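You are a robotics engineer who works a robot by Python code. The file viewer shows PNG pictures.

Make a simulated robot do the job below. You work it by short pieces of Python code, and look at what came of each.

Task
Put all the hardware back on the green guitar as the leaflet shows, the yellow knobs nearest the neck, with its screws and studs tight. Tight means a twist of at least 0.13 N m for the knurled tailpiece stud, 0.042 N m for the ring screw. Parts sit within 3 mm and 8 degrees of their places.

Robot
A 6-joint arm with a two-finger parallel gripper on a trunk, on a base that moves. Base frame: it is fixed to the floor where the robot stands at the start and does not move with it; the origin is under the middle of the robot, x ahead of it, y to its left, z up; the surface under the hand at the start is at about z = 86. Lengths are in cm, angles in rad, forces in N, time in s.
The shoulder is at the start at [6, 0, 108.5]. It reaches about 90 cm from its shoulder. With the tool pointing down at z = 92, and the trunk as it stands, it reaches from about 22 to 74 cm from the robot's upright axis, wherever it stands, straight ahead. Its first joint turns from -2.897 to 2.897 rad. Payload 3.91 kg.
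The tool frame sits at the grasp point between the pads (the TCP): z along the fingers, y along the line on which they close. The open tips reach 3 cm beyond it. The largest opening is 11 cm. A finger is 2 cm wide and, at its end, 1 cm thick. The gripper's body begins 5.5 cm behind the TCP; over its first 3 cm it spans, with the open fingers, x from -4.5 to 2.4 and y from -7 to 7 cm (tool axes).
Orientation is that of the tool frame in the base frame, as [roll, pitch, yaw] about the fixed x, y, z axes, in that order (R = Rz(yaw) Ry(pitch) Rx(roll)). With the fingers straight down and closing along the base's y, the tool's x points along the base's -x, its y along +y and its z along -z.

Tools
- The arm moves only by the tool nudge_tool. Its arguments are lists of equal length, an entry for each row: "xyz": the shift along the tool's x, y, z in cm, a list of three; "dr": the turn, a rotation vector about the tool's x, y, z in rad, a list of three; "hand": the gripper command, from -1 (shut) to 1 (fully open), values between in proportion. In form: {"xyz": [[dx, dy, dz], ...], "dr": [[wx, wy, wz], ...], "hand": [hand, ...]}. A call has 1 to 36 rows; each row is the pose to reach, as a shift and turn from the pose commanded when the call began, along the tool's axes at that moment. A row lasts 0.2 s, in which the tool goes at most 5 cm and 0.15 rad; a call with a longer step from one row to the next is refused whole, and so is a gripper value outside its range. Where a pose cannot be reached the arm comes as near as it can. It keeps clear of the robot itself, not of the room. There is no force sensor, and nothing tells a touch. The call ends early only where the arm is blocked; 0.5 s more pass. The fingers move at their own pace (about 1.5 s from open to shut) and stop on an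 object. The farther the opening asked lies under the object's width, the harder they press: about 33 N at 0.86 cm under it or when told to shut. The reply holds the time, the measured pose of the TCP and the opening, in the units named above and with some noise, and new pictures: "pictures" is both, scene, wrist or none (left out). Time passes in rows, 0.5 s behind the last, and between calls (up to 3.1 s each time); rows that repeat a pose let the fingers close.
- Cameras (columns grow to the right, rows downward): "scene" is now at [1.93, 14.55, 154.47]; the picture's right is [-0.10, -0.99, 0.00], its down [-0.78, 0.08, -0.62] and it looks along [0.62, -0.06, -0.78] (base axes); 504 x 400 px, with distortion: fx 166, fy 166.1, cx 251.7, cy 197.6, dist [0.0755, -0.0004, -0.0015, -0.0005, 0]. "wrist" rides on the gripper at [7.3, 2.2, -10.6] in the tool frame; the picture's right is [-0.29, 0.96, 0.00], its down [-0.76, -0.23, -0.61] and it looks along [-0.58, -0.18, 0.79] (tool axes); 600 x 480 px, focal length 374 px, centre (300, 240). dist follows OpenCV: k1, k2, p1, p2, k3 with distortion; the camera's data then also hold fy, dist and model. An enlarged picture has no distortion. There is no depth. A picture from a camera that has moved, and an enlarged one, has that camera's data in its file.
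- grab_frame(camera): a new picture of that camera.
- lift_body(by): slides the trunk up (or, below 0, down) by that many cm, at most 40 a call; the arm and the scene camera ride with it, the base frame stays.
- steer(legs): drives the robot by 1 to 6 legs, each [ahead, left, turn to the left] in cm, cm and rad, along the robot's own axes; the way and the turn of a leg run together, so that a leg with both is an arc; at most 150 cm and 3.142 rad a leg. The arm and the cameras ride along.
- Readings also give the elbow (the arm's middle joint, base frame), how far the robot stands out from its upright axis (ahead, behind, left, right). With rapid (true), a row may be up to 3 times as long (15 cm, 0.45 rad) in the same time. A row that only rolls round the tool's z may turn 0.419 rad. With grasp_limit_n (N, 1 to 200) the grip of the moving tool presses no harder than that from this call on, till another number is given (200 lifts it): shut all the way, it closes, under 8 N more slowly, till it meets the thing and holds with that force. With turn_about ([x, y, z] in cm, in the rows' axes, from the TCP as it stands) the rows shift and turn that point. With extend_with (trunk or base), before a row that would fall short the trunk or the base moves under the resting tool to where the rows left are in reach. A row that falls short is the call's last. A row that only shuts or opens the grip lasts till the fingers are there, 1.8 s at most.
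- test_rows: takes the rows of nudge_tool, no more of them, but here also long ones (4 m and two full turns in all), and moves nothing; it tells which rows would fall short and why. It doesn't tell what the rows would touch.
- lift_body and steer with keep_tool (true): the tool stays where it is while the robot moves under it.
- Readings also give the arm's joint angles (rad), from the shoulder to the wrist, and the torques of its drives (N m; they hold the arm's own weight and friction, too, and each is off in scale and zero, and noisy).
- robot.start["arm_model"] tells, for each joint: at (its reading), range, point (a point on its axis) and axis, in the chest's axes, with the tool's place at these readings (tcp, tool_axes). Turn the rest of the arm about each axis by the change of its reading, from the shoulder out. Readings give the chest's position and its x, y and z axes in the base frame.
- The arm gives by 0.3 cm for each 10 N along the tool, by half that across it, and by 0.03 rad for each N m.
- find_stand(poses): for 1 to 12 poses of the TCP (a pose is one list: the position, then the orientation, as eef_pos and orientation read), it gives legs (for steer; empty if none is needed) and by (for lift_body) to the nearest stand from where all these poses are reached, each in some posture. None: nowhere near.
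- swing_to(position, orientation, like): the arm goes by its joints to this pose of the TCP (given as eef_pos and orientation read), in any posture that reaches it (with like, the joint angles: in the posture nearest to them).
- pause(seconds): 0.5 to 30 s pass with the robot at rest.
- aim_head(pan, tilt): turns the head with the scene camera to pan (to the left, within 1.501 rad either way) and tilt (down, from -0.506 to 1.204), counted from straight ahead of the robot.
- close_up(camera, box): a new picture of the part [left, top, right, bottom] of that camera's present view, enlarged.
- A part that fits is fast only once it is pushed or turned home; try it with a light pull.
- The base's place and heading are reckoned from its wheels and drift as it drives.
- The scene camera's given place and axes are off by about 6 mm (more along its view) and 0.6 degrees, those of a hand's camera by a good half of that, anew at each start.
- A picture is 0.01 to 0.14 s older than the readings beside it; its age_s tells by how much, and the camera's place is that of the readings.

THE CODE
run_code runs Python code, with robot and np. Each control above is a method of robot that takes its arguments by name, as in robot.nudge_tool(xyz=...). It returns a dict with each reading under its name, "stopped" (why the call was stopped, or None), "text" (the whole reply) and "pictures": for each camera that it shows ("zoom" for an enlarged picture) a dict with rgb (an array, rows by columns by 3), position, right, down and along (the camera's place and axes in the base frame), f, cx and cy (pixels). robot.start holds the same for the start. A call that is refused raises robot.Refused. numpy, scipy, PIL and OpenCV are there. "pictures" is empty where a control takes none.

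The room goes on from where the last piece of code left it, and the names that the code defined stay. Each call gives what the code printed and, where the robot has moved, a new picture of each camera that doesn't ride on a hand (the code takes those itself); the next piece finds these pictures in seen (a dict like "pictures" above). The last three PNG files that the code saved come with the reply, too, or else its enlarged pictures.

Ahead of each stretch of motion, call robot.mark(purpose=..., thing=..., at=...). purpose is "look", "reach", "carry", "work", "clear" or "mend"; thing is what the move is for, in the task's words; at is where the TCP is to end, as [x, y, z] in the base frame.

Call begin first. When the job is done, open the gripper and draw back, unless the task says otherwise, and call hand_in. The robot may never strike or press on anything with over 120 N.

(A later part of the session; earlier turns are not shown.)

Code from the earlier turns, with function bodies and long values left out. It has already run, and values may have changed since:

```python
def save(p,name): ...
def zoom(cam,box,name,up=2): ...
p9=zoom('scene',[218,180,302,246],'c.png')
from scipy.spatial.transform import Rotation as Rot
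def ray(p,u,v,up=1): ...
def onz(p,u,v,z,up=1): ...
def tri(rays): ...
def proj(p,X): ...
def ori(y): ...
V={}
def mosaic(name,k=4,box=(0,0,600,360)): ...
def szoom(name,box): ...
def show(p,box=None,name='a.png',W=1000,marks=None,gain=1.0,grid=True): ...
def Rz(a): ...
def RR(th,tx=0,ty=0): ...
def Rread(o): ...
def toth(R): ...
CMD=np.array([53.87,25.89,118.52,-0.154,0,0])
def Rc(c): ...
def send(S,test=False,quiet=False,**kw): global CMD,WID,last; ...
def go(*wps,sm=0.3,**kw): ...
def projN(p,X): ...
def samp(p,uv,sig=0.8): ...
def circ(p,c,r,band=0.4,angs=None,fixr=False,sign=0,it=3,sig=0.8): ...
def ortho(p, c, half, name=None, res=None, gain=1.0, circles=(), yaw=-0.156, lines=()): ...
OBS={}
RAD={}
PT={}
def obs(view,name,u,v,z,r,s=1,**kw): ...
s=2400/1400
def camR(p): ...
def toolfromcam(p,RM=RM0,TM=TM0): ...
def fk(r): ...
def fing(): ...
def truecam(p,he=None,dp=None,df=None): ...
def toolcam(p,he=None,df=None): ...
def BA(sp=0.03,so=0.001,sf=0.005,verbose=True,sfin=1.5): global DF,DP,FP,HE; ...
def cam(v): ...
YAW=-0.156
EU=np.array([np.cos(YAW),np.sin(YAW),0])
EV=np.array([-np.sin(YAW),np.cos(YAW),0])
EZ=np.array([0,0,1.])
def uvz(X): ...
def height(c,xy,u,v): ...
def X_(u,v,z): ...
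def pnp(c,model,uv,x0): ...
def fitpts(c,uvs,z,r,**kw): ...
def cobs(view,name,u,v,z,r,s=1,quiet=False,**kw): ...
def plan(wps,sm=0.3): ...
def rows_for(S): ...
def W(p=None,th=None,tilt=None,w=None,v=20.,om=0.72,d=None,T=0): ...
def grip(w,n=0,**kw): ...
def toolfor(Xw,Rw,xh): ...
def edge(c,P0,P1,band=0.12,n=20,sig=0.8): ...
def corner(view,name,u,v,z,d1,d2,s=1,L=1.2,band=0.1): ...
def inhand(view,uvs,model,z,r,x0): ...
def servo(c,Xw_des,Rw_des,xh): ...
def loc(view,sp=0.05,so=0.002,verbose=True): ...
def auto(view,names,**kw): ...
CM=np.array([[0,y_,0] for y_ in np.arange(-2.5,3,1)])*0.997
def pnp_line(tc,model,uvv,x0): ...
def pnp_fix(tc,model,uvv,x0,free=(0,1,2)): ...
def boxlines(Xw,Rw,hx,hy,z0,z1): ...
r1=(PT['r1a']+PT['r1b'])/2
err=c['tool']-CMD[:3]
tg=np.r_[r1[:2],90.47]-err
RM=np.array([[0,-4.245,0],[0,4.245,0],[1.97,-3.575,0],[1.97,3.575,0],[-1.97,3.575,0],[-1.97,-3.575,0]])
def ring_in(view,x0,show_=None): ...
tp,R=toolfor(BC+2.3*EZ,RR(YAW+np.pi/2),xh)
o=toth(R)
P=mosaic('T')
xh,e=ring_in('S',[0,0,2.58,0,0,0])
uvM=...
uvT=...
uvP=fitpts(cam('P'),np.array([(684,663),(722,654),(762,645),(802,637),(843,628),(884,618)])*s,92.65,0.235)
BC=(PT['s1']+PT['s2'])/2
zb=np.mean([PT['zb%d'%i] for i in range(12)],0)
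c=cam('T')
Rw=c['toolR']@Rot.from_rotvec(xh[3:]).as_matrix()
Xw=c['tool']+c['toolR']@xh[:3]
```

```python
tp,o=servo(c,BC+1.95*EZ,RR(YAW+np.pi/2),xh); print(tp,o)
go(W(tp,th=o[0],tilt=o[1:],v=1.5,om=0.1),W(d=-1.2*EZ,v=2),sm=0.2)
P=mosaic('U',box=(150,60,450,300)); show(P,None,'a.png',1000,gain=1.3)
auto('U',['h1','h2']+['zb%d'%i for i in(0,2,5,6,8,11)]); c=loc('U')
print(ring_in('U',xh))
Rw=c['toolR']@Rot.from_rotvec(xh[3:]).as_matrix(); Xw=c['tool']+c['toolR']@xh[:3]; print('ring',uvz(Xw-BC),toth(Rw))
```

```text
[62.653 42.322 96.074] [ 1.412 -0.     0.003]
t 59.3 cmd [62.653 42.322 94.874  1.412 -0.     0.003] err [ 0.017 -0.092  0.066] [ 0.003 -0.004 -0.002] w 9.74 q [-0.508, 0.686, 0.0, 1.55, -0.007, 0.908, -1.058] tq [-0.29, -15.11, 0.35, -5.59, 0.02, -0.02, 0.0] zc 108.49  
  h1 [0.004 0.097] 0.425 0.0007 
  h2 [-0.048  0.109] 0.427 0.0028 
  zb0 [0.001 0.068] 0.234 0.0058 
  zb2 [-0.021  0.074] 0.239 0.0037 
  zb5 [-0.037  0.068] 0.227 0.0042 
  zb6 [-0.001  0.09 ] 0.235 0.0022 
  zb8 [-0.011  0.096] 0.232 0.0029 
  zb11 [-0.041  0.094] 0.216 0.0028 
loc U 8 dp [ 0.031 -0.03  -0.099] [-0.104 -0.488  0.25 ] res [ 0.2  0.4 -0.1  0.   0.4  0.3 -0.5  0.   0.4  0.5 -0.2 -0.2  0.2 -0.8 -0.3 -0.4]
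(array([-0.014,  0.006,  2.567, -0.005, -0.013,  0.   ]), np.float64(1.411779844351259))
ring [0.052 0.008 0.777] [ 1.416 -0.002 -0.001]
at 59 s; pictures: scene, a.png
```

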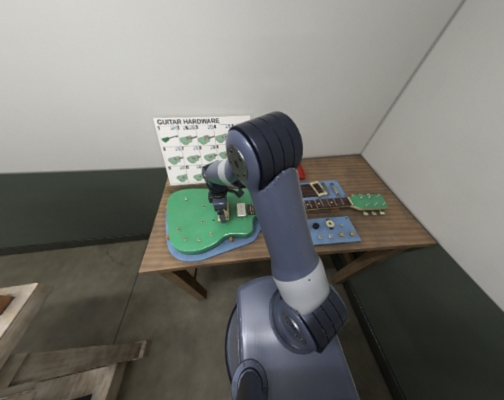

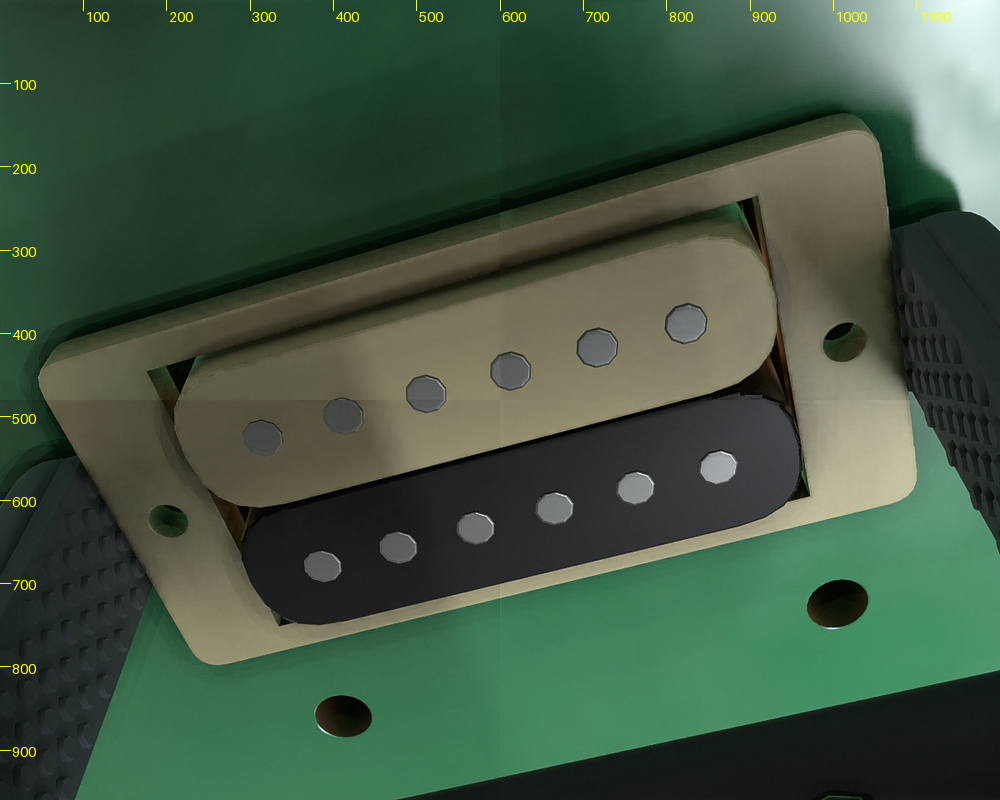

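```python
go(W(d=-0.05*EU-0.008*EV-0.19*EZ,v=1),sm=0.2)
robot.mark(purpose='clear',thing='first pickup ring',at=[62.6,42.3,99])
grip(10.8)
P=mosaic('Vv',box=(150,60,450,300)); show(P,None,'a.png',1000,gain=1.3)
auto('Vv',['h1','h2']+['zb%d'%i for i in(0,2,5,6,8,11)]); c=loc('Vv')
for k in('s1','s2'):
    X,rr,e=circ(c,PT[k]+0.6*EZ,0.245); print(k,uvz(X-PT[k]),rr,e)
```

```text
t 59.9 cmd [62.602 42.321 94.684  1.412 -0.     0.003] err [-0.002 -0.121 -0.014] [ 0.003 -0.003  0.   ] w 9.74 q [-0.508, 0.688, 0.0, 1.552, -0.003, 0.904, -1.059] tq [-0.23, -13.73, 0.28, -5.47, 0.02, 0.12, 0.0] zc 108.5  
t 60.6 cmd [62.602 42.321 94.684  1.412 -0.     0.003] err [-0.022 -0.051 -0.044] [ 0.003 -0.003  0.   ] w 10.79 q [-0.508, 0.689, 0.0, 1.552, -0.003, 0.904, -1.059] tq [-0.38, -14.64, 0.35, -6.05, -0.01, 0.08, 0.0] zc 108.49  
  h1 [-0.124  0.077] 0.425 0.0011 
  h2 [-0.157  0.096] 0.426 0.0002 
  zb0 [-0.134  0.057] 0.234 0.0044 
  zb2 [-0.15   0.063] 0.239 0.0033 
  zb5 [-0.154  0.059] 0.226 0.0041 
  zb6 [-0.133  0.072] 0.235 0.0021 
  zb8 [-0.137  0.081] 0.232 0.0032 
  zb11 [-0.156  0.082] 0.216 0.003 
loc Vv 8 dp [ 0.146 -0.057 -0.058] [-0.892 -0.431  1.052] res [ 0.2  0.3 -0.  -0.2  0.2  0.3 -0.7  0.1  0.4  0.7 -0.2 -0.2  0.1 -0.8 -0.2 -0.4]
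s1 [-0.032  0.018  0.6  ] 0.24552082102904113 0.0012005762156685335
s2 [-0.039  0.027  0.6  ] 0.24585111457451853 0.0008865447355478062
at 61 s; pictures: scene, a.png
```

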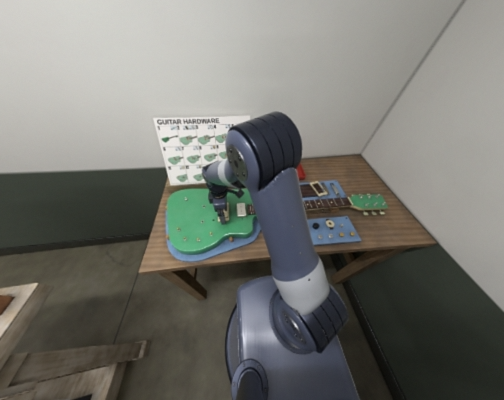

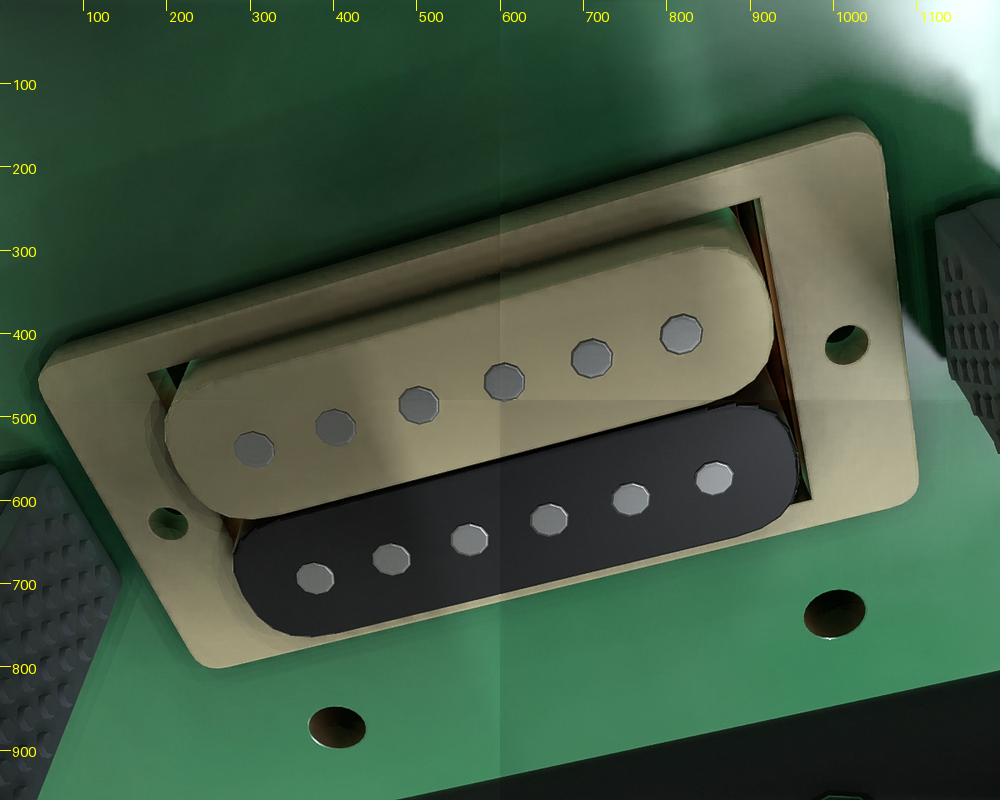

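```python
ra=onz(cam('R'),*OBS[('R','r2a')],87.98); rb=onz(cam('F'),*OBS[('F','r2b')],87.98); r2=(ra+rb)/2; y2=np.arctan2(*(ra-rb)[1::-1]); print(uvz(r2),y2,np.linalg.norm(ra-rb))
robot.mark(purpose='reach',thing='second pickup ring',at=[float(r2[0]),float(r2[1]),90.5])
go(W(d=[0,0,3.5],v=10),W(X_(56.5,22,98.5),tilt=[0,0],v=23),W([r2[0]+0.1,r2[1]+0.07,94.5],th=y2+np.pi/2,v=20))
P=mosaic('W'); show(P,None,'a.png',1400,gain=1.2)
c=cam('W'); x0=np.r_[c['toolR'].T@(r2-c['tool']),0,0,0]
xr,e=ring_in('W',x0); print(x0,xr,e)
```

```text
[68.059  1.554 87.98 ] 0.04528578925701615 8.473861091536486
t 64.8 cmd [67.574 -8.969 94.5    1.616  0.     0.   ] err [-0.034 -0.001 -0.08 ] [-0.003  0.001 -0.002] w 10.79 q [0.489, 1.007, 0.0, 0.948, 0.002, 1.185, -2.257] tq [-0.75, -20.24, 0.46, -6.84, -0.05, -0.06, 0.06] zc 108.49  
[-0.002  0.039  6.459  0.     0.     0.   ] [ 0.042  0.049  6.532 -0.005 -0.002 -0.004] 0.15489647928741218
at 65 s; pictures: scene, a.png
```

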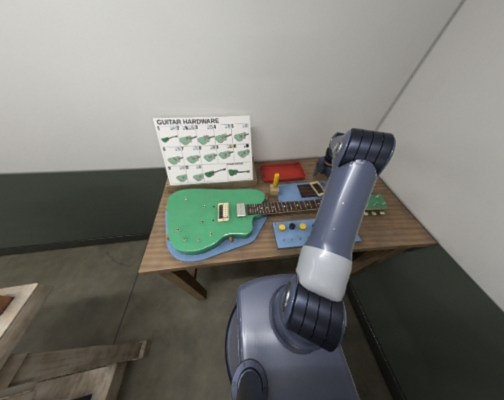

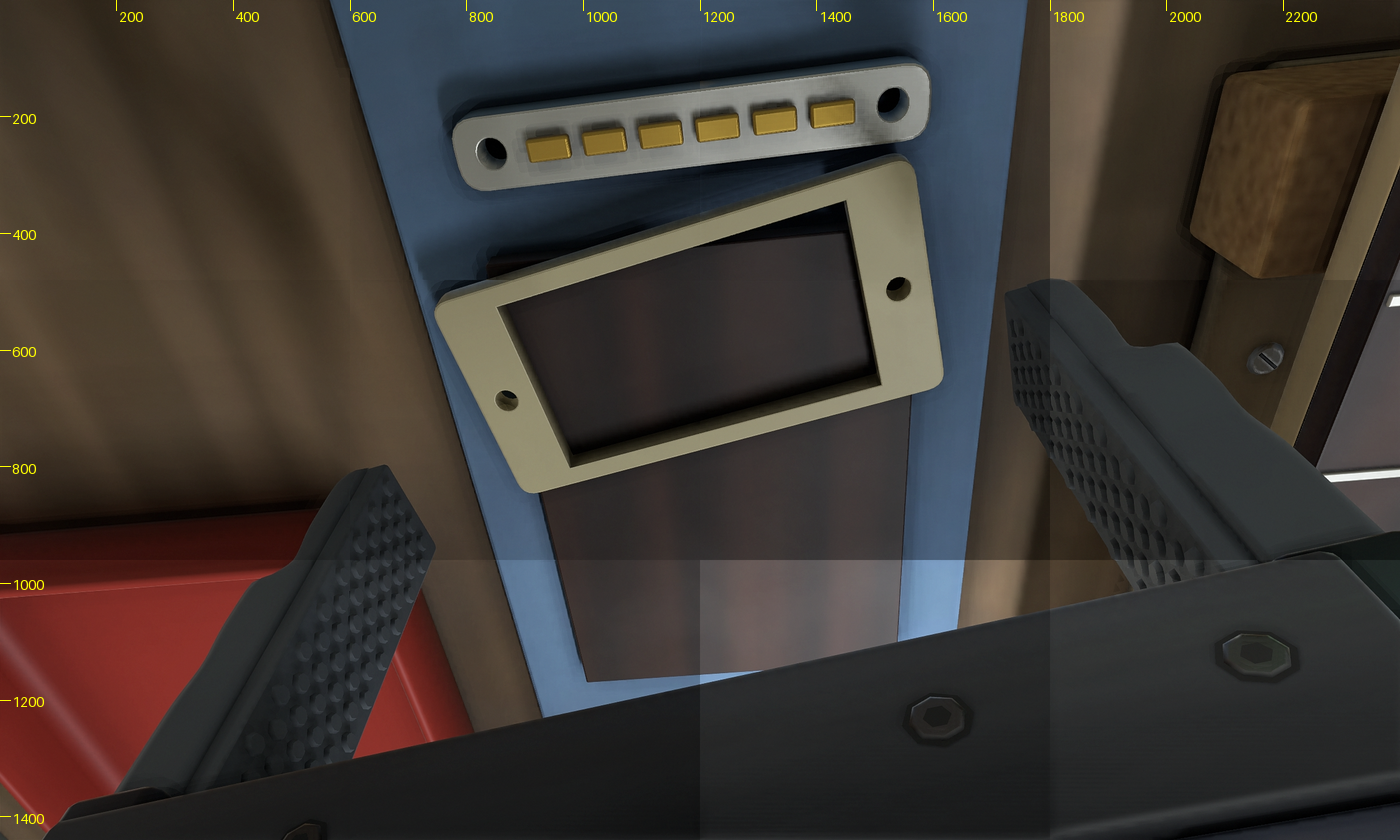

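```python
d=Rc(CMD)@(xr[:3]-[0,0,2.51])
tg=CMD[:3]+d
go(W(tg+[0,0,1.2],th=CMD[3]+0.004,v=8),W(tg,v=4))
r=grip(0,n=1)
P=mosaic('X',box=(150,60,450,300))
xh,e=ring_in('X',[0,0,2.55,0,0,0]); print(xh,e)
assert 9.5<r['grip_width']<9.9 and e<0.8
PT['s3']=onz(cam('A'),*OBS[('A','s3')],PT['s4'][2]); NC=(PT['s3']+PT['s4'])/2; print(uvz(PT['s3']),uvz(NC))
tp,R=toolfor(NC+2.3*EZ,RR(YAW+np.pi/2),xh); o=toth(R)
robot.mark(purpose='carry',thing='second pickup ring',at=[float(a) for a in tp-[0,0,1.7]])
go(W(d=[0,0,6.5],v=10),W(X_(56.5,20,98.5),th=o[0],v=20),W(tp+[0.05,0.12,2],tilt=o[1:],v=20),W(tp+[0.05,0.12,0.05],v=6))
P=mosaic('Y'); show(P,None,'a.png',1400,gain=1.2)
```

```text
t 66.1 cmd [67.527 -9.013 90.478  1.62   0.     0.   ] err [ 0.003 -0.097 -0.048] [ 0.002  0.001 -0.001] w 10.79 q [0.49, 1.068, 0.0, 0.962, 0.002, 1.112, -2.265] tq [-0.49, -20.51, 0.27, -6.52, -0.01, -0.09, 0.02] zc 108.49  
t 67.0 cmd [67.527 -9.013 90.478  1.62   0.     0.   ] err [0.013 0.013 0.092] [0.002 0.001 0.002] w 9.74 q [0.489, 1.068, 0.0, 0.962, 0.0, 1.115, -2.264] tq [-0.56, -20.24, 0.22, -7.01, -0.03, 0.08, 0.01] zc 108.49  
[ 0.014  0.008  2.553 -0.002 -0.     0.003] 0.13303009270648458
[59.528 43.401 91.452] [55.273 43.397 91.452]
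t 71.7 cmd [61.4   34.416 96.355  1.418 -0.    -0.001] err [ 0.15  -0.016 -0.035] [0.004 0.    0.006] w 9.74 q [-0.34, 0.592, 0.0, 1.658, 0.0, 0.895, -1.234] tq [-0.31, -13.26, 0.16, -5.45, 0.06, -0.02, -0.01] zc 108.46
at 72 s; pictures: scene, a.png
```

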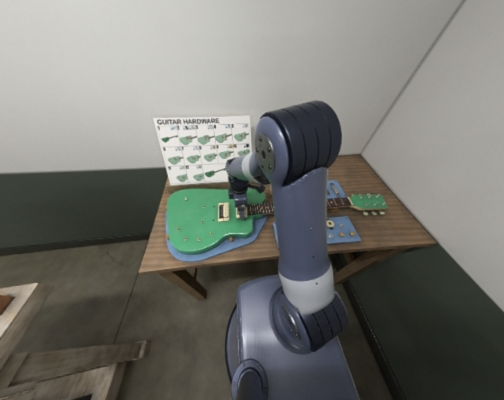

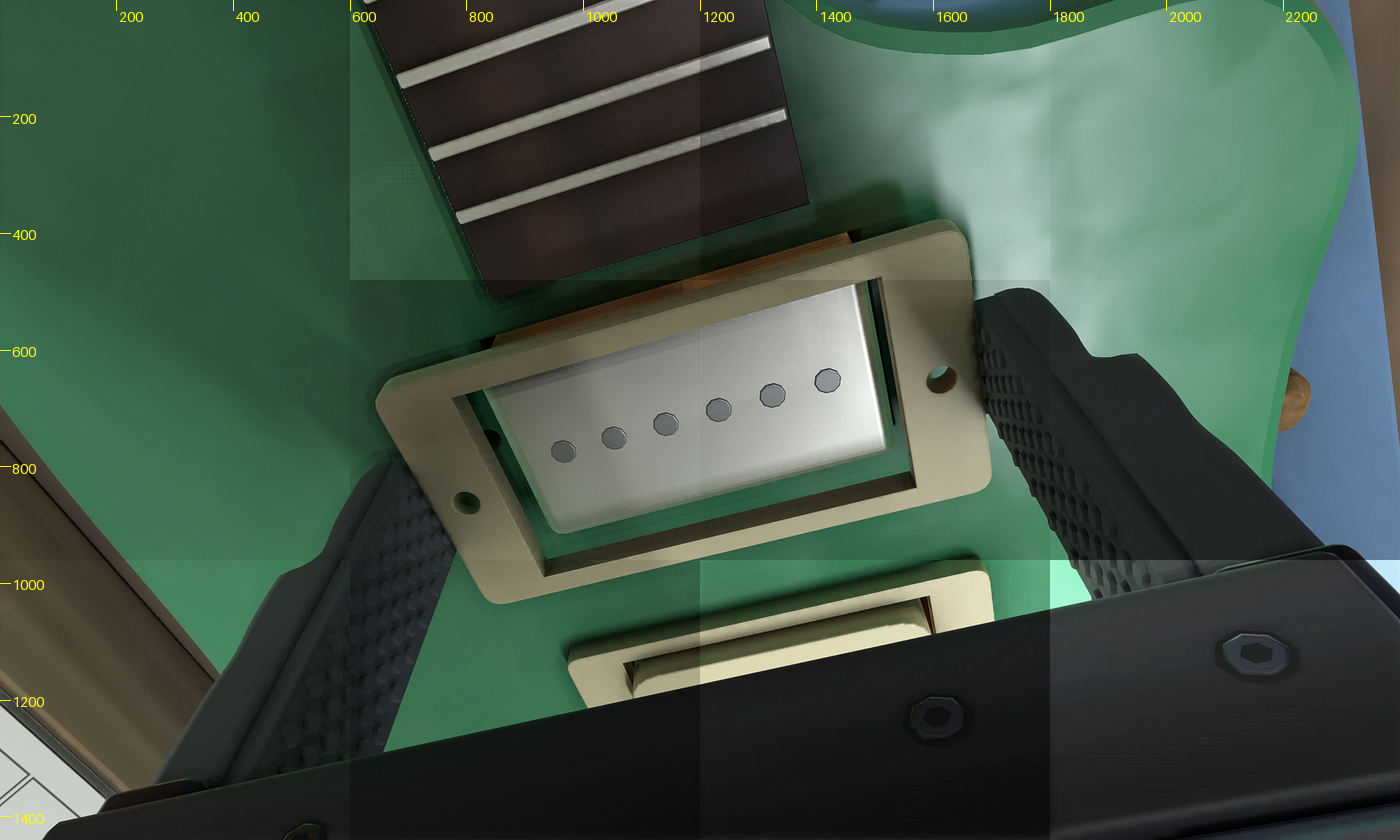

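```python
for vw,uv1,uv2,ss in [('Y',(809,204),(495,299),s),('P',(796,212),(493,310),s),('Q',(611,332),(166,462),1200/900),('A',(1511,298),(1547,521),1)]:
    corner(vw,'fb1',*uv1,92.3,EU,-EV,ss,L=1.2,band=0.08); corner(vw,'fb2',*uv2,92.3,-EU,-EV,ss,L=1.2,band=0.08)
OBS[('Y','cn1')]=np.array([859.5,228.5])*s; OBS[('Y','cn4')]=np.array([480,340])*s
for k in('fb1','fb2'): OBS.pop(('Q',k))
BA(0.07,0.0015,0.003,verbose=False)
c=cam('Y'); print(DP['Y'],uvz(PT['fb1']),uvz(PT['fb2']))
uvY=fitpts(c,np.array([(563,451),(614,438),(666,424),(719,409),(772,395),(827,380)])*s,92.68,0.235)
PT['s3']=onz(cam('A'),*OBS[('A','s3')],PT['s4'][2]); NC=(PT['s3']+PT['s4'])/2
for z in(1.15,1.22,1.3):
    Xs=np.array([onz(c,*u,NC[2]+z) for u in uvY]); print(z,uvz(Xs.mean(0)-NC),uvz(Xs[0]-Xs[-1]))
Rw=c['toolR']@Rot.from_rotvec(xh[3:]).as_matrix(); Xw=c['tool']+c['toolR']@xh[:3]; print('ring',uvz(Xw-NC),toth(Rw))
show(V['Y'],(600,280,1750,1100),'a.png',1300,gain=1.4,marks={**{i:projN(c,L) for i,L in enumerate(boxlines(Xw,Rw,1.97,3.575,0,0.6))},'a':proj(c,Xw+Rw@RM[0]),'b':proj(c,Xw+Rw@RM[1]),**{k:proj(c,PT[k]) for k in('s3','cn1','cn4','fb1','fb2')}})
```

```text
Y fb1 [52.425 40.596 92.3  ] [ 1.527 -0.027]
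Y fb2 [57.943 40.606 92.3  ] [-3.6    2.308]
P fb1 [52.475 40.484 92.3  ] [ 3.118 -1.5  ]
P fb2 [58.077 40.514 92.3  ] [-5.874  4.002]
Q fb1 [52.522 40.504 92.3  ] [ 0.698 -1.283]
Q fb2 [58.135 40.535 92.3  ] [-6.571  3.449]
A fb1 [52.441 40.56  92.3  ] [ 0.051 -0.658]
A fb2 [58.    40.568 92.3  ] [0.593 0.971]
cost 75.6 HE [-0.152  0.003  0.055] [-4.804  1.978 -3.819] sd [0.034 0.022 0.051] [1.143 1.186 1.086] FP [0.975 0.069] df -0.0008 0.0016
F 27 rms 0.3 dp [-0.064  0.01  -0.059] [-1.139  0.988 -0.219] [('ms1', array([-0.5, -1.9]))]
P 14 rms 0.56 dp [-0.033 -0.022 -0.004] [ 0.307 -1.042 -1.146] [('fb2', array([ 2.2, -0.3]))]
[ 0.015 -0.085  0.134  0.     0.     0.001] [52.452 40.591 92.165] [58.055 40.603 92.197]
1.15 [0.068 0.121 1.15 ] [5.062 0.017 0.   ]
1.22 [0.057 0.085 1.22 ] [5.037 0.017 0.   ]
1.3 [0.045 0.045 1.3  ] [5.009 0.017 0.   ]
ring [ 0.019 -0.006  2.4  ] [ 1.416 -0.001  0.004]
at 72 s; pictures: a.png
```

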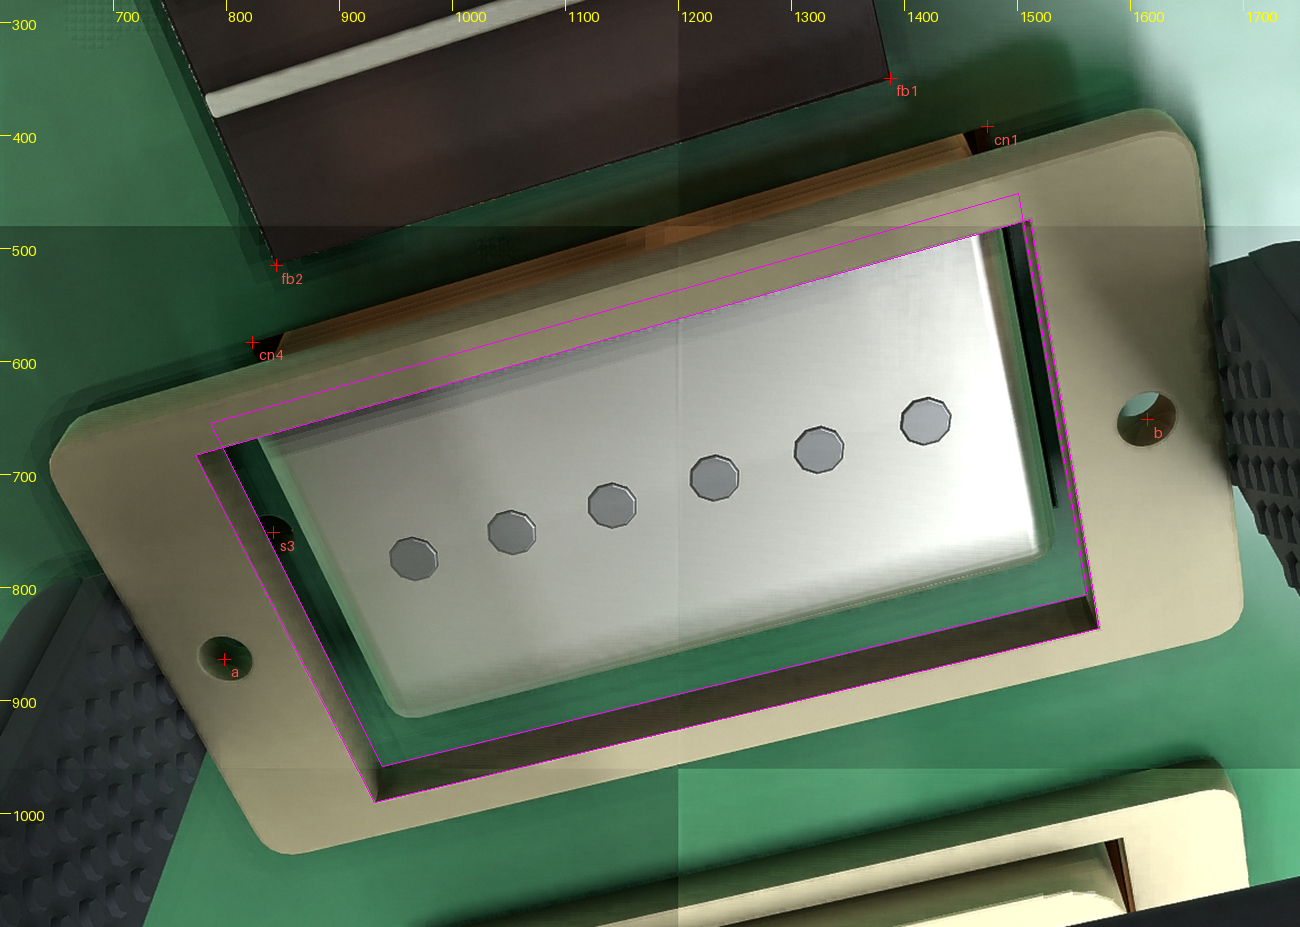

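```python
for vw in 'YP': OBS.pop((vw,'fb2'))
PT.pop('fb2')
go(W(d=-1.55*EZ+0.01*EV,v=2),sm=0.2)
P=mosaic('Z',box=(150,0,450,360)); show(P,None,'a.png',900,gain=1.3)
c=cam('Z'); X0=NC+X_(0.05,0.06,1.22)
uvZ=fitpts(c,projN(c,np.array([X0+EU*y_ for y_ in np.arange(2.5,-3,-1)])),X0[2],0.235,band=0.6)
for i in range(6): OBS[('Y','cp%d'%i)]=uvY[i]; OBS[('Z','cp%d'%i)]=uvZ[i]; RAD['cp%d'%i]=0.235
corner('Z','fb1',*proj(c,PT['fb1']),PT['fb1'][2],EU,-EV,1,band=0.15)
print(pnp_fix(toolcam(V['Z']),CM/0.997*1.002,uvZ,[0,0,2,0,0,0]),pnp_fix(toolcam(V['Y']),CM/0.997*1.002,uvY,[0,0,2,0,0,0]),xh)
print(ring_in('Z',xh))
```

```text
t 73.0 cmd [61.402 34.426 94.805  1.418 -0.    -0.001] err [ 0.038 -0.026  0.145] [0.004 0.    0.006] w 9.74 q [-0.34, 0.623, 0.0, 1.67, 0.0, 0.853, -1.234] tq [-0.96, -13.7, 0.27, -5.08, 0.02, -0.02, 0.05] zc 108.46  
Z fb1 [52.372 40.549 92.165] [ 8.099 -7.47 ]
(array([-0.026, -0.068,  2.061,  0.   ,  0.   ,  0.   ]), np.float64(0.20096540695374643)) (array([-0.037, -0.022,  3.648,  0.   ,  0.   ,  0.   ]), np.float64(0.06824796774907363)) [ 0.014  0.008  2.553 -0.002 -0.     0.003]
(array([-0.009,  0.004,  2.569,  0.008, -0.042,  0.006]), np.float64(1.0405553600247108))
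at 73 s; pictures: scene, a.png
```

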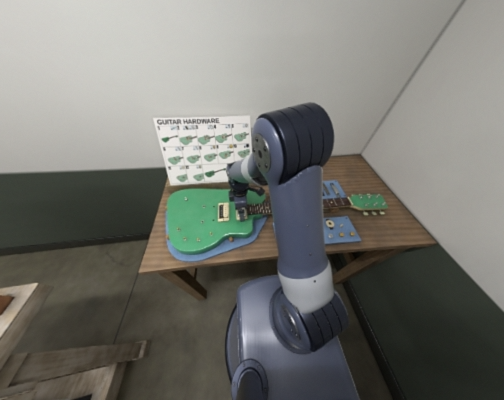

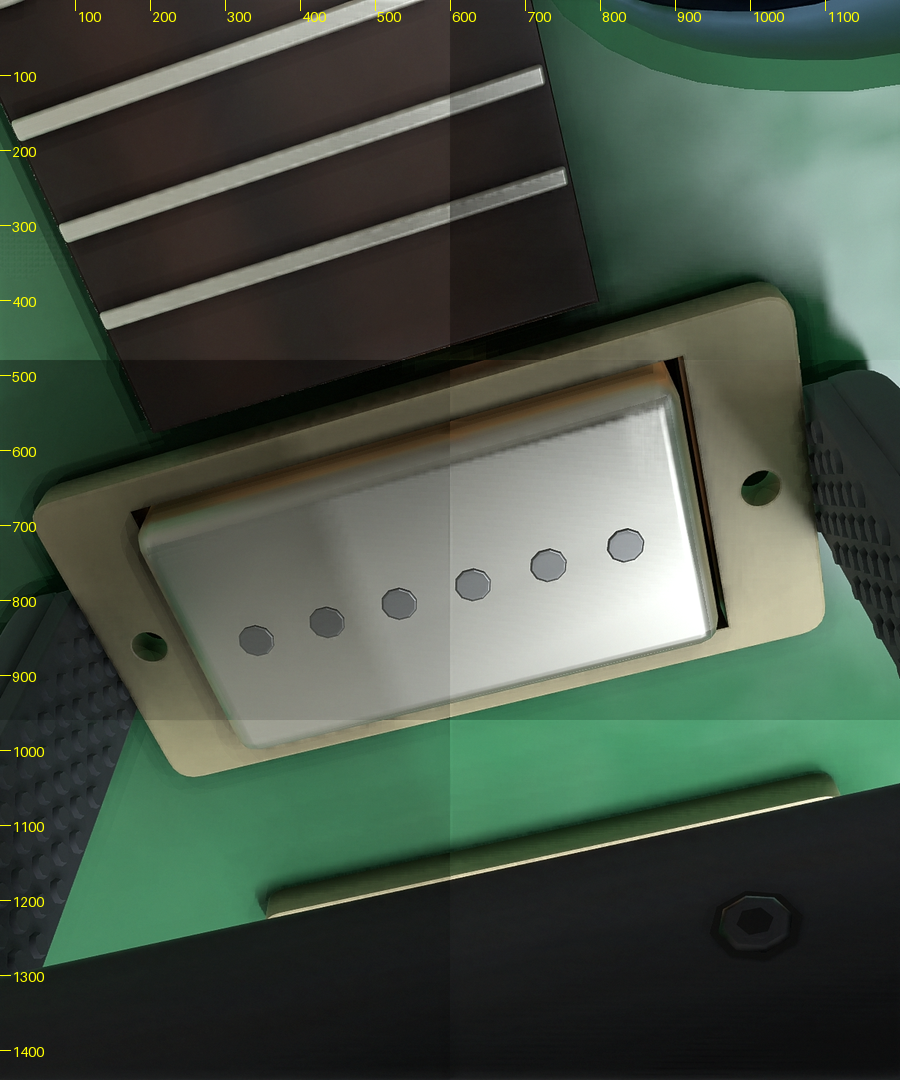

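```python
go(W(d=0.02*EU-0.025*EV-0.15*EZ,v=1),sm=0.2)
robot.mark(purpose='clear',thing='second pickup ring',at=[61.4,34.4,99])
grip(10.8)
P=mosaic('a',box=(150,0,450,360))
c=cam('a')
uva=fitpts(c,projN(c,np.array([X0+EU*y_ for y_ in np.arange(2.5,-3,-1)])),X0[2],0.235,band=0.7)
xp,e=pnp_fix(toolcam(V['a']),CM/0.997*1.002,uva,[0,0,2,0,0,0]); xr,e2=ring_in('a',xh); print(xp,e,xr,e2)
tc=toolcam(V['a']); print([circ(tc,[0,y_,xp[2]+0.62],0.245,band=0.6) for y_ in(-4.25,4.25)])
# screws from the start pictures, as a first guess
for k,uvv in dict(a=(136,446),b=(227,451),c=(319,455),d=(410,459)).items(): print(uvz(onz(p9,*uvv,88.2,2)))
show(V['A'],(0,0,1100,560),'a.png',1100)
q=szoom('sa',[272,212,340,266]); show(q,None,'b.png',1008)
```

```text
t 73.6 cmd [61.417 34.398 94.655  1.418 -0.    -0.001] err [ 0.073 -0.028  0.245] [0.004 0.    0.005] w 9.74 q [-0.34, 0.625, 0.0, 1.669, 0.0, 0.852, -1.234] tq [-0.28, -13.71, 0.09, -5.33, 0.03, 0.11, 0.03] zc 108.47  
t 74.2 cmd [61.417 34.398 94.655  1.418 -0.    -0.001] err [0.083 0.092 0.085] [ 0.002 -0.003 -0.002] w 10.78 q [-0.342, 0.621, 0.0, 1.677, -0.005, 0.84, -1.229] tq [-0.47, -13.77, 0.24, -5.91, -0.01, 0.1, 0.0] zc 108.46  
[-0.068 -0.076  1.964  0.     0.     0.   ] 0.7343674262268184 [ 0.01  -0.084  2.479 -0.002 -0.014  0.004] 2.2702910138186754
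[(array([-0.006, -4.319,  2.584]), np.float64(0.2448877888438627), 0.0017779686168770074), (array([-0.061,  4.19 ,  2.584]), np.float64(0.24629588273405145), 0.0016762275920809257)]
[40.165 27.222 88.2  ]
[40.128 23.677 88.2  ]
[40.138 20.109 88.2  ]
[40.146 16.59  88.2  ]
at 74 s; pictures: scene, a.png, b.png
```

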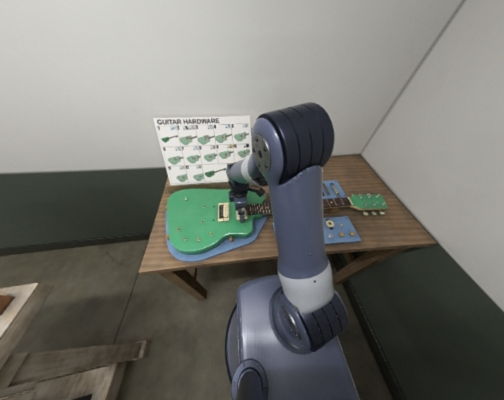

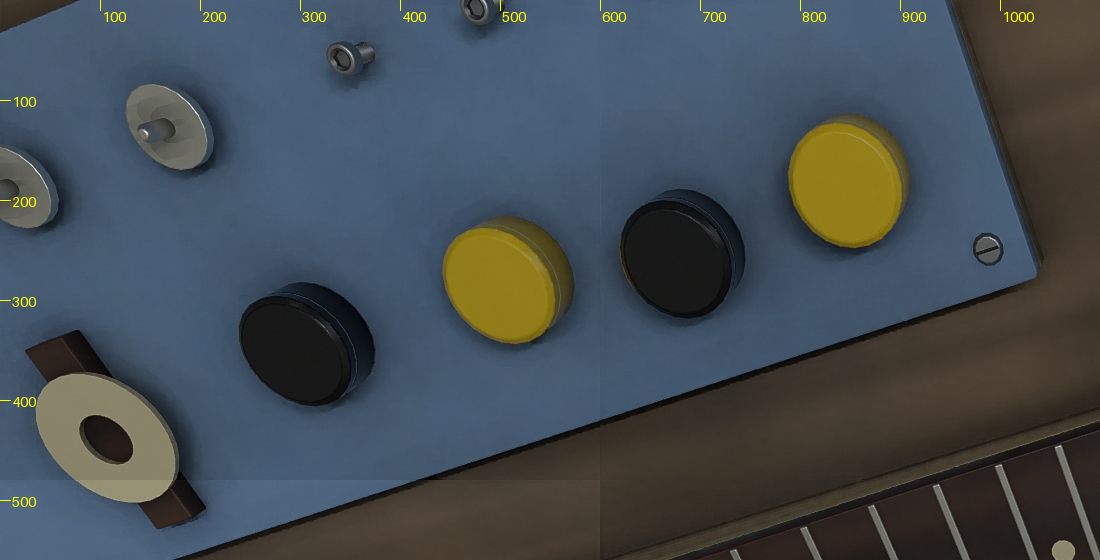

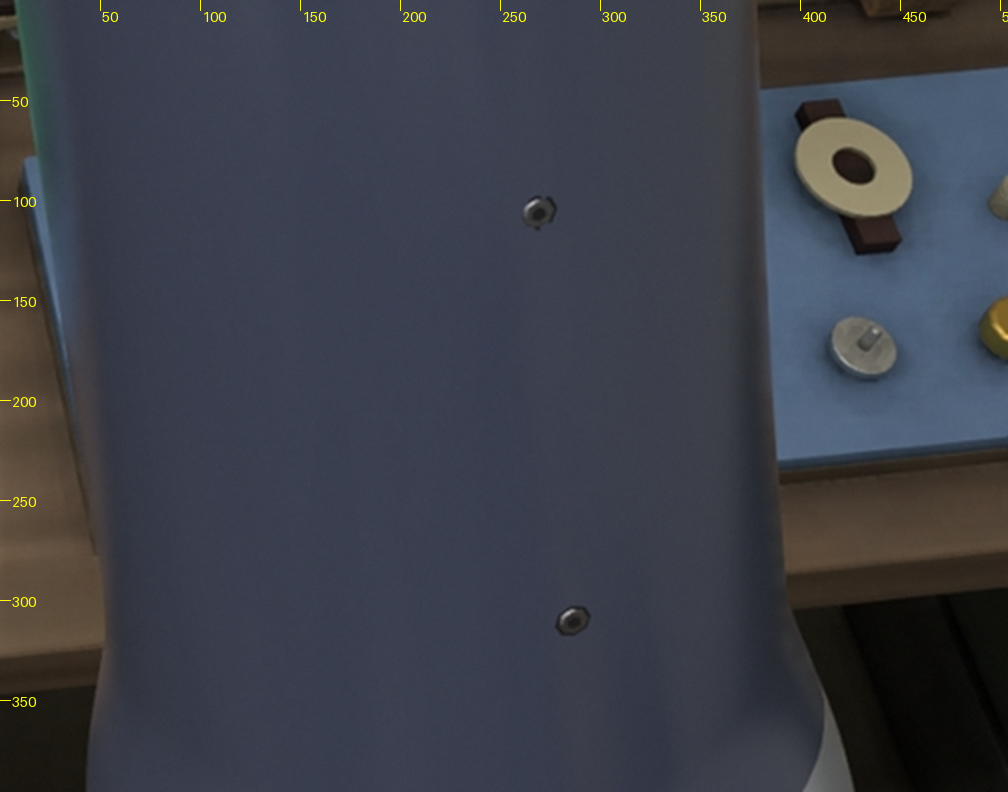

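```python
g=X_(40.7,27.5,94.5)
robot.mark(purpose='reach',thing='first ring screw',at=[float(g[0]),float(g[1]),91.2])
go(W(d=[0,0,3],v=10),W(g+[0,0,3],th=YAW+0.3,tilt=[0,0],w=2.2,v=15),W(g,th=YAW,v=8))
P=mosaic('b'); show(P,None,'a.png',1400,gain=1.2)
```

```text
t 77.5 cmd [44.478 20.843 94.5   -0.156  0.     0.   ] err [-0.088 -0.023  0.11 ] [-0.002 -0.004  0.003] w 3.02 q [0.079, 0.298, 0.0, 2.22, -0.005, 0.623, -0.07] tq [-1.08, -6.96, 0.19, -3.68, -0.05, -0.05, 0.04] zc 108.46
at 78 s; pictures: scene, a.png
```

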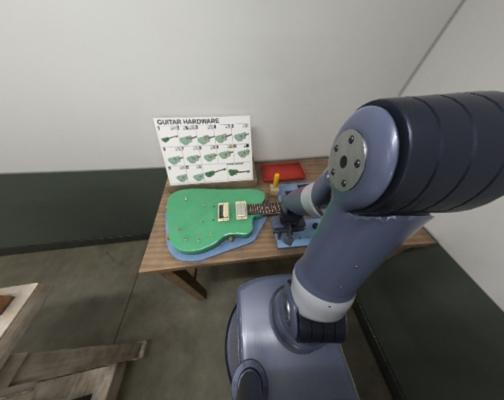

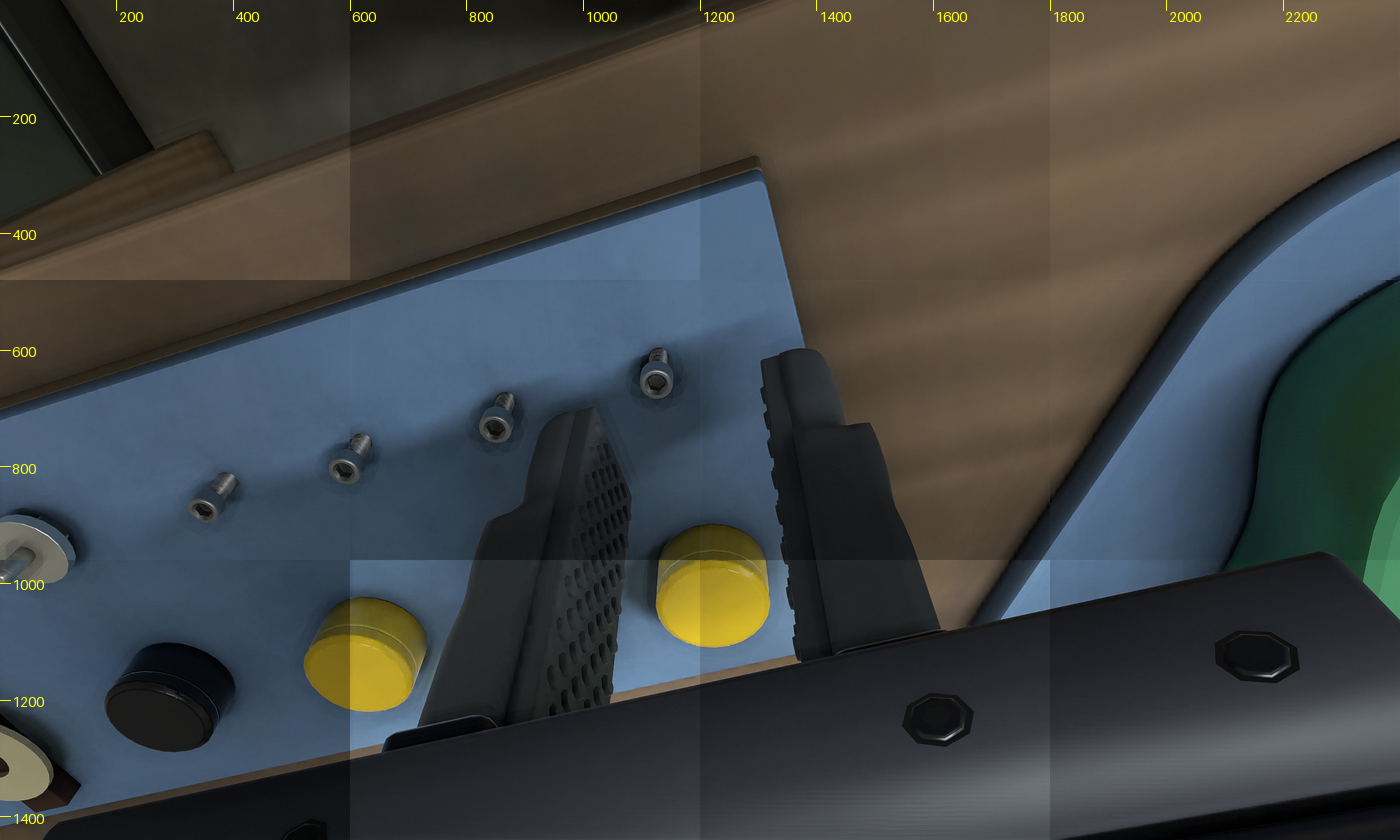

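```python
def wz(name,c0,k=6):
    w,h=600/k,480/k; x0=int(np.clip(c0[0]-w/2,0,600-w)); y0=int(np.clip(c0[1]-h/2,0,480-h))
    p=robot.close_up(camera='wrist',box=[x0,y0,x0+int(w),y0+int(h)])['pictures']['zoom']; p['cmd']=CMD.copy(); V[name]=p; return p
p=wz('b1',(657*s/4,375*s/4)); show(p,(200,140,400,340),'a.png',800,gain=1.6)
show(V['b'],(300,720,700,940),'b.png',1200,gain=1.6)
show(V['A'],(280,0,520,130),'c.png',960,gain=1.6)
```

```text
at 78 s; pictures: a.png, b.png, c.png
```

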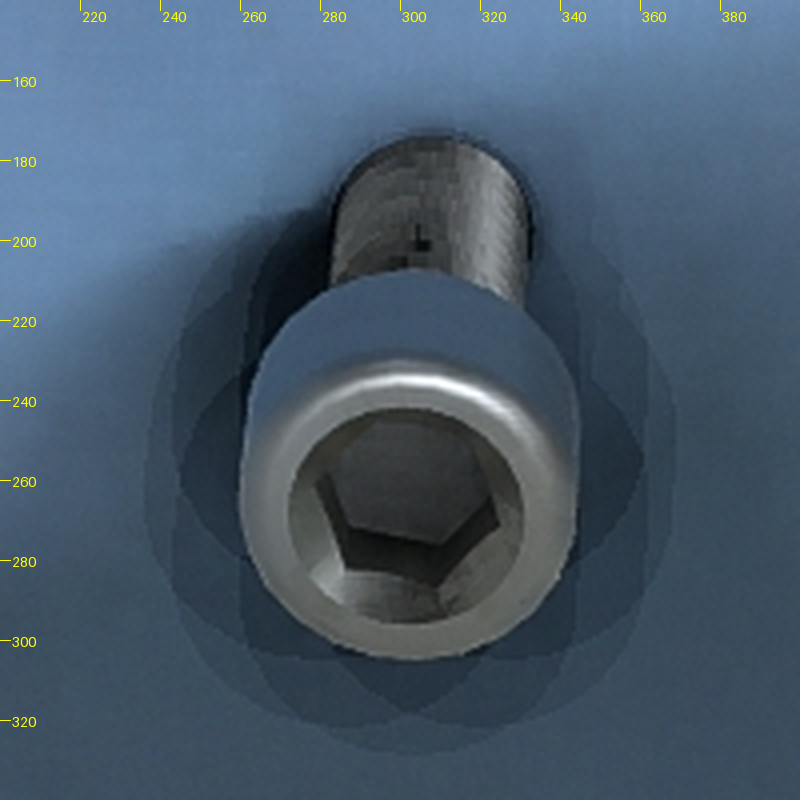

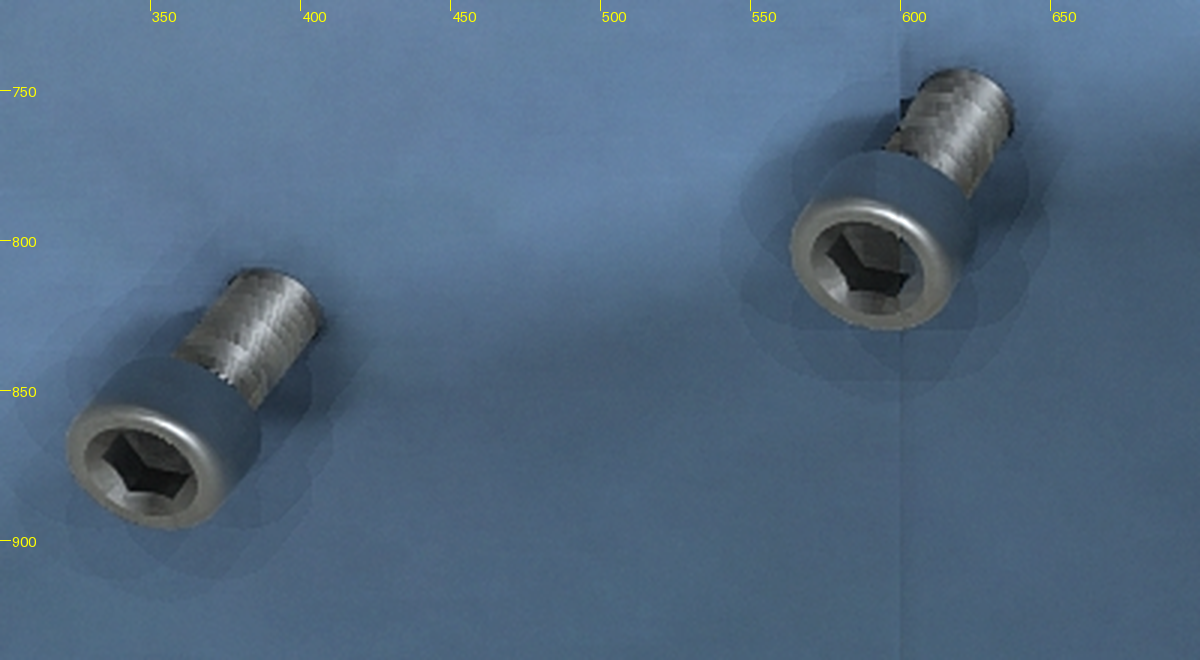

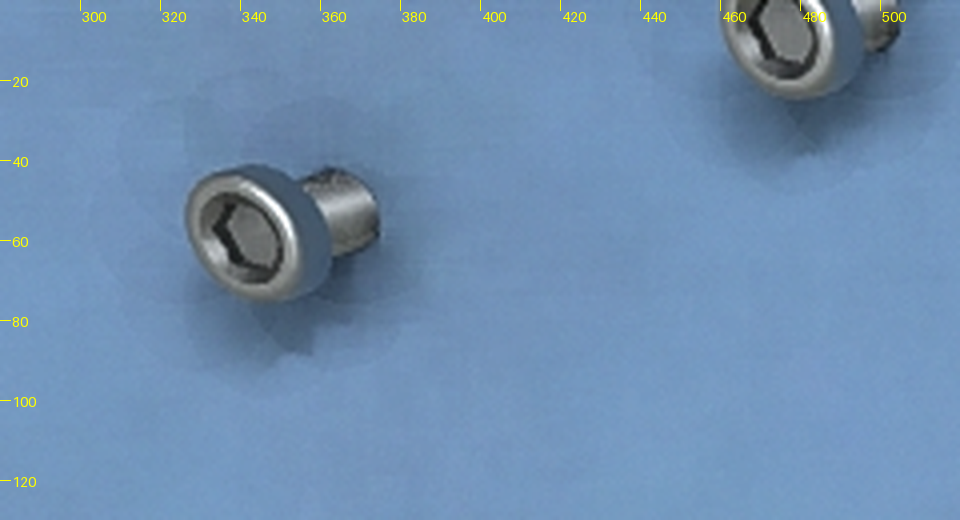

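```python
X,e=tri([ray(cam('A'),340.5,59),ray(cam('b'),346,877)]); print(uvz(X),e); ZS=X[2]
cobs('A','sc4',340.5,59,ZS,0.245,band=0.25)
for n,uvv in dict(sc4=(346,877),sc3=(589,808),sc2=(495*s,427*s),sc1=(657*s,383*s)).items(): cobs('b',n,*uvv,ZS,0.245,band=0.25)
X,e=tri([ray(cam('A'),845,186),ray(cam('b'),713*s,603*s)]); print(uvz(X),e); ZK=X[2]
for n,a,b in [('y1',(845,186),(713,603)),('y2',(500,287),(358,674)),('k2',(294,351),(160,717))]:
    cobs('A',n,*a,ZK,1.2,band=0.12); cobs('b',n,*b,ZK,1.2,s,band=0.12)
BA(0.07,0.0015,0.003,verbose=False)
for n in('sc4','y1','y2','k2'): print(n,uvz(PT[n]))
c=cam('b'); ZS=PT['sc4'][2]
for n in('sc1','sc2','sc3'): PT[n]=onz(c,*OBS[('b',n)],ZS); print(n,uvz(PT[n]))
print(c['tool']-CMD[:3],toth(c['toolR']))
def cyl(X,r,n=40,R=np.eye(3)):
    a=np.linspace(0,2*np.pi,n); return np.array(X)+(np.c_[np.cos(a),np.sin(a),0*a]*r)@R.T
X=PT['sc4']; show(V['b'],(300,790,440,910),'a.png',980,gain=1.6,marks={i:projN(c,cyl(X-EZ*dz,r)) for i,(dz,r) in enumerate([(0,.245),(0.4,.35),(1.2,.2)])})
```

```text
[40.557 16.246 89.552] [0.044, 0.044]
A sc4 [40.592 16.279 89.552] 0.229 0.0063
b sc4 [40.551 16.206 89.552] 0.224 0.0019
b sc3 [40.538 19.655 89.552] 0.223 0.002
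b sc2 [40.445 23.145 89.552] 0.21 0.0114
b sc1 [40.517 26.552 89.552] 0.224 0.0012
[46.235 26.095 89.483] [0.042, 0.042]
A y1 [46.251 26.136 89.483] 1.335 0.003
b y1 [46.315 26.03  89.483] 1.345 0.0046
A y2 [45.867 17.012 89.483] 1.335 0.0037
b y2 [45.951 16.875 89.483] 1.346 0.0063
A k2 [45.75  11.22  89.483] 1.333 0.0058
b k2 [45.861 11.013 89.483] 1.343 0.0172
cost 67.8 HE [-0.14  -0.007  0.03 ] [-5.41   2.205 -4.412] sd [0.033 0.022 0.051] [1.142 1.165 1.069] FP [0.976 0.073] df -0.0004 0.0016
F 27 rms 0.3 dp [-0.064  0.001 -0.058] [-1.352  0.956 -0.331] [('ms1', array([-0.5, -1.9]))]
sc4 [40.581 16.206 89.458]
y1 [46.234 26.128 89.556]
y2 [45.851 17.044 89.587]
k2 [45.73  11.285 89.631]
sc1 [40.539 26.608 89.458]
sc2 [40.469 23.181 89.458]
sc3 [40.565 19.673 89.458]
[-0.117 -0.125  0.157] [-0.157 -0.003  0.   ]
at 78 s; pictures: a.png
```

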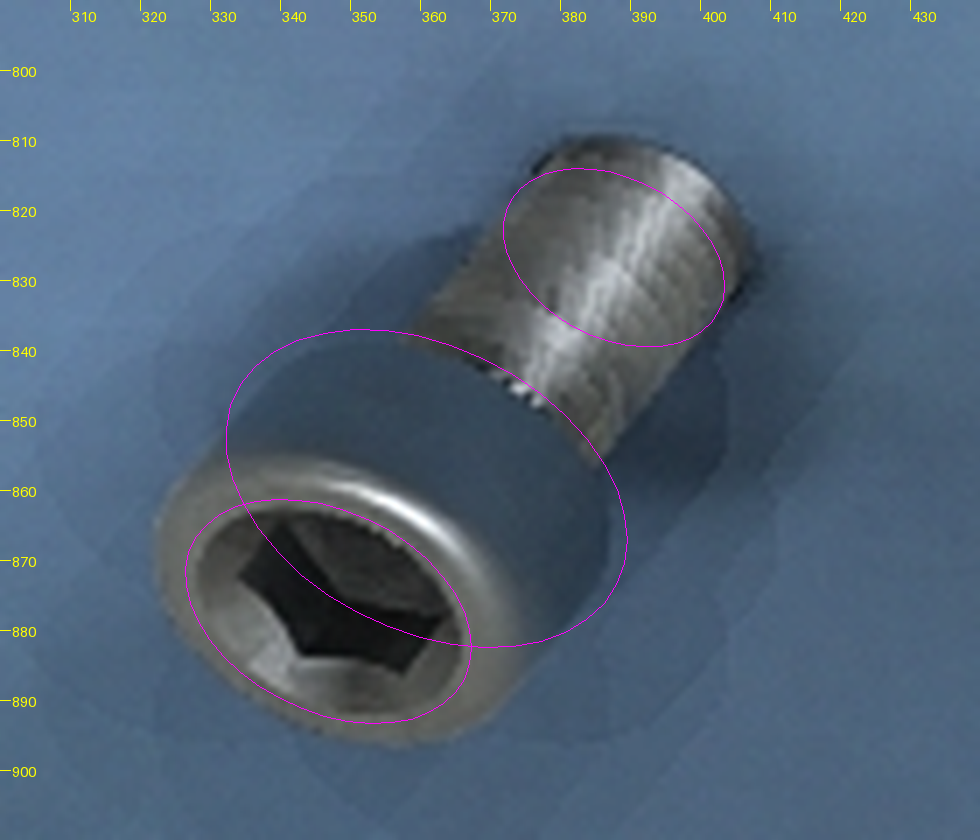

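```python
err=c['tool']-CMD[:3]
tg=PT['sc1']+0.45*EU+(3-0.42)*EZ-err
go(W(tg+[0,0,1.0],v=8),W(tg,v=4))
p=wz('c',(290,190),4); show(p,None,'a.png',1000,gain=1.6)
c=cam('c'); X,rr,e=circ(c,PT['sc1'],0.225,band=0.8); print(rr,e,c['toolR'].T@(X-c['tool']))
```

```text
t 78.9 cmd [44.742 20.042 91.881 -0.156  0.     0.   ] err [-0.022 -0.102  0.029] [-0.002  0.     0.004] w 2.18 q [0.106, 0.403, 0.0, 2.22, -0.005, 0.524, -0.098] tq [-0.58, -8.92, 0.33, -2.94, 0.02, 0.06, 0.05] zc 108.46  
0.29977946630628005 0.00678076091640428 [0.575 0.056 2.399]
at 79 s; pictures: scene, a.png
```

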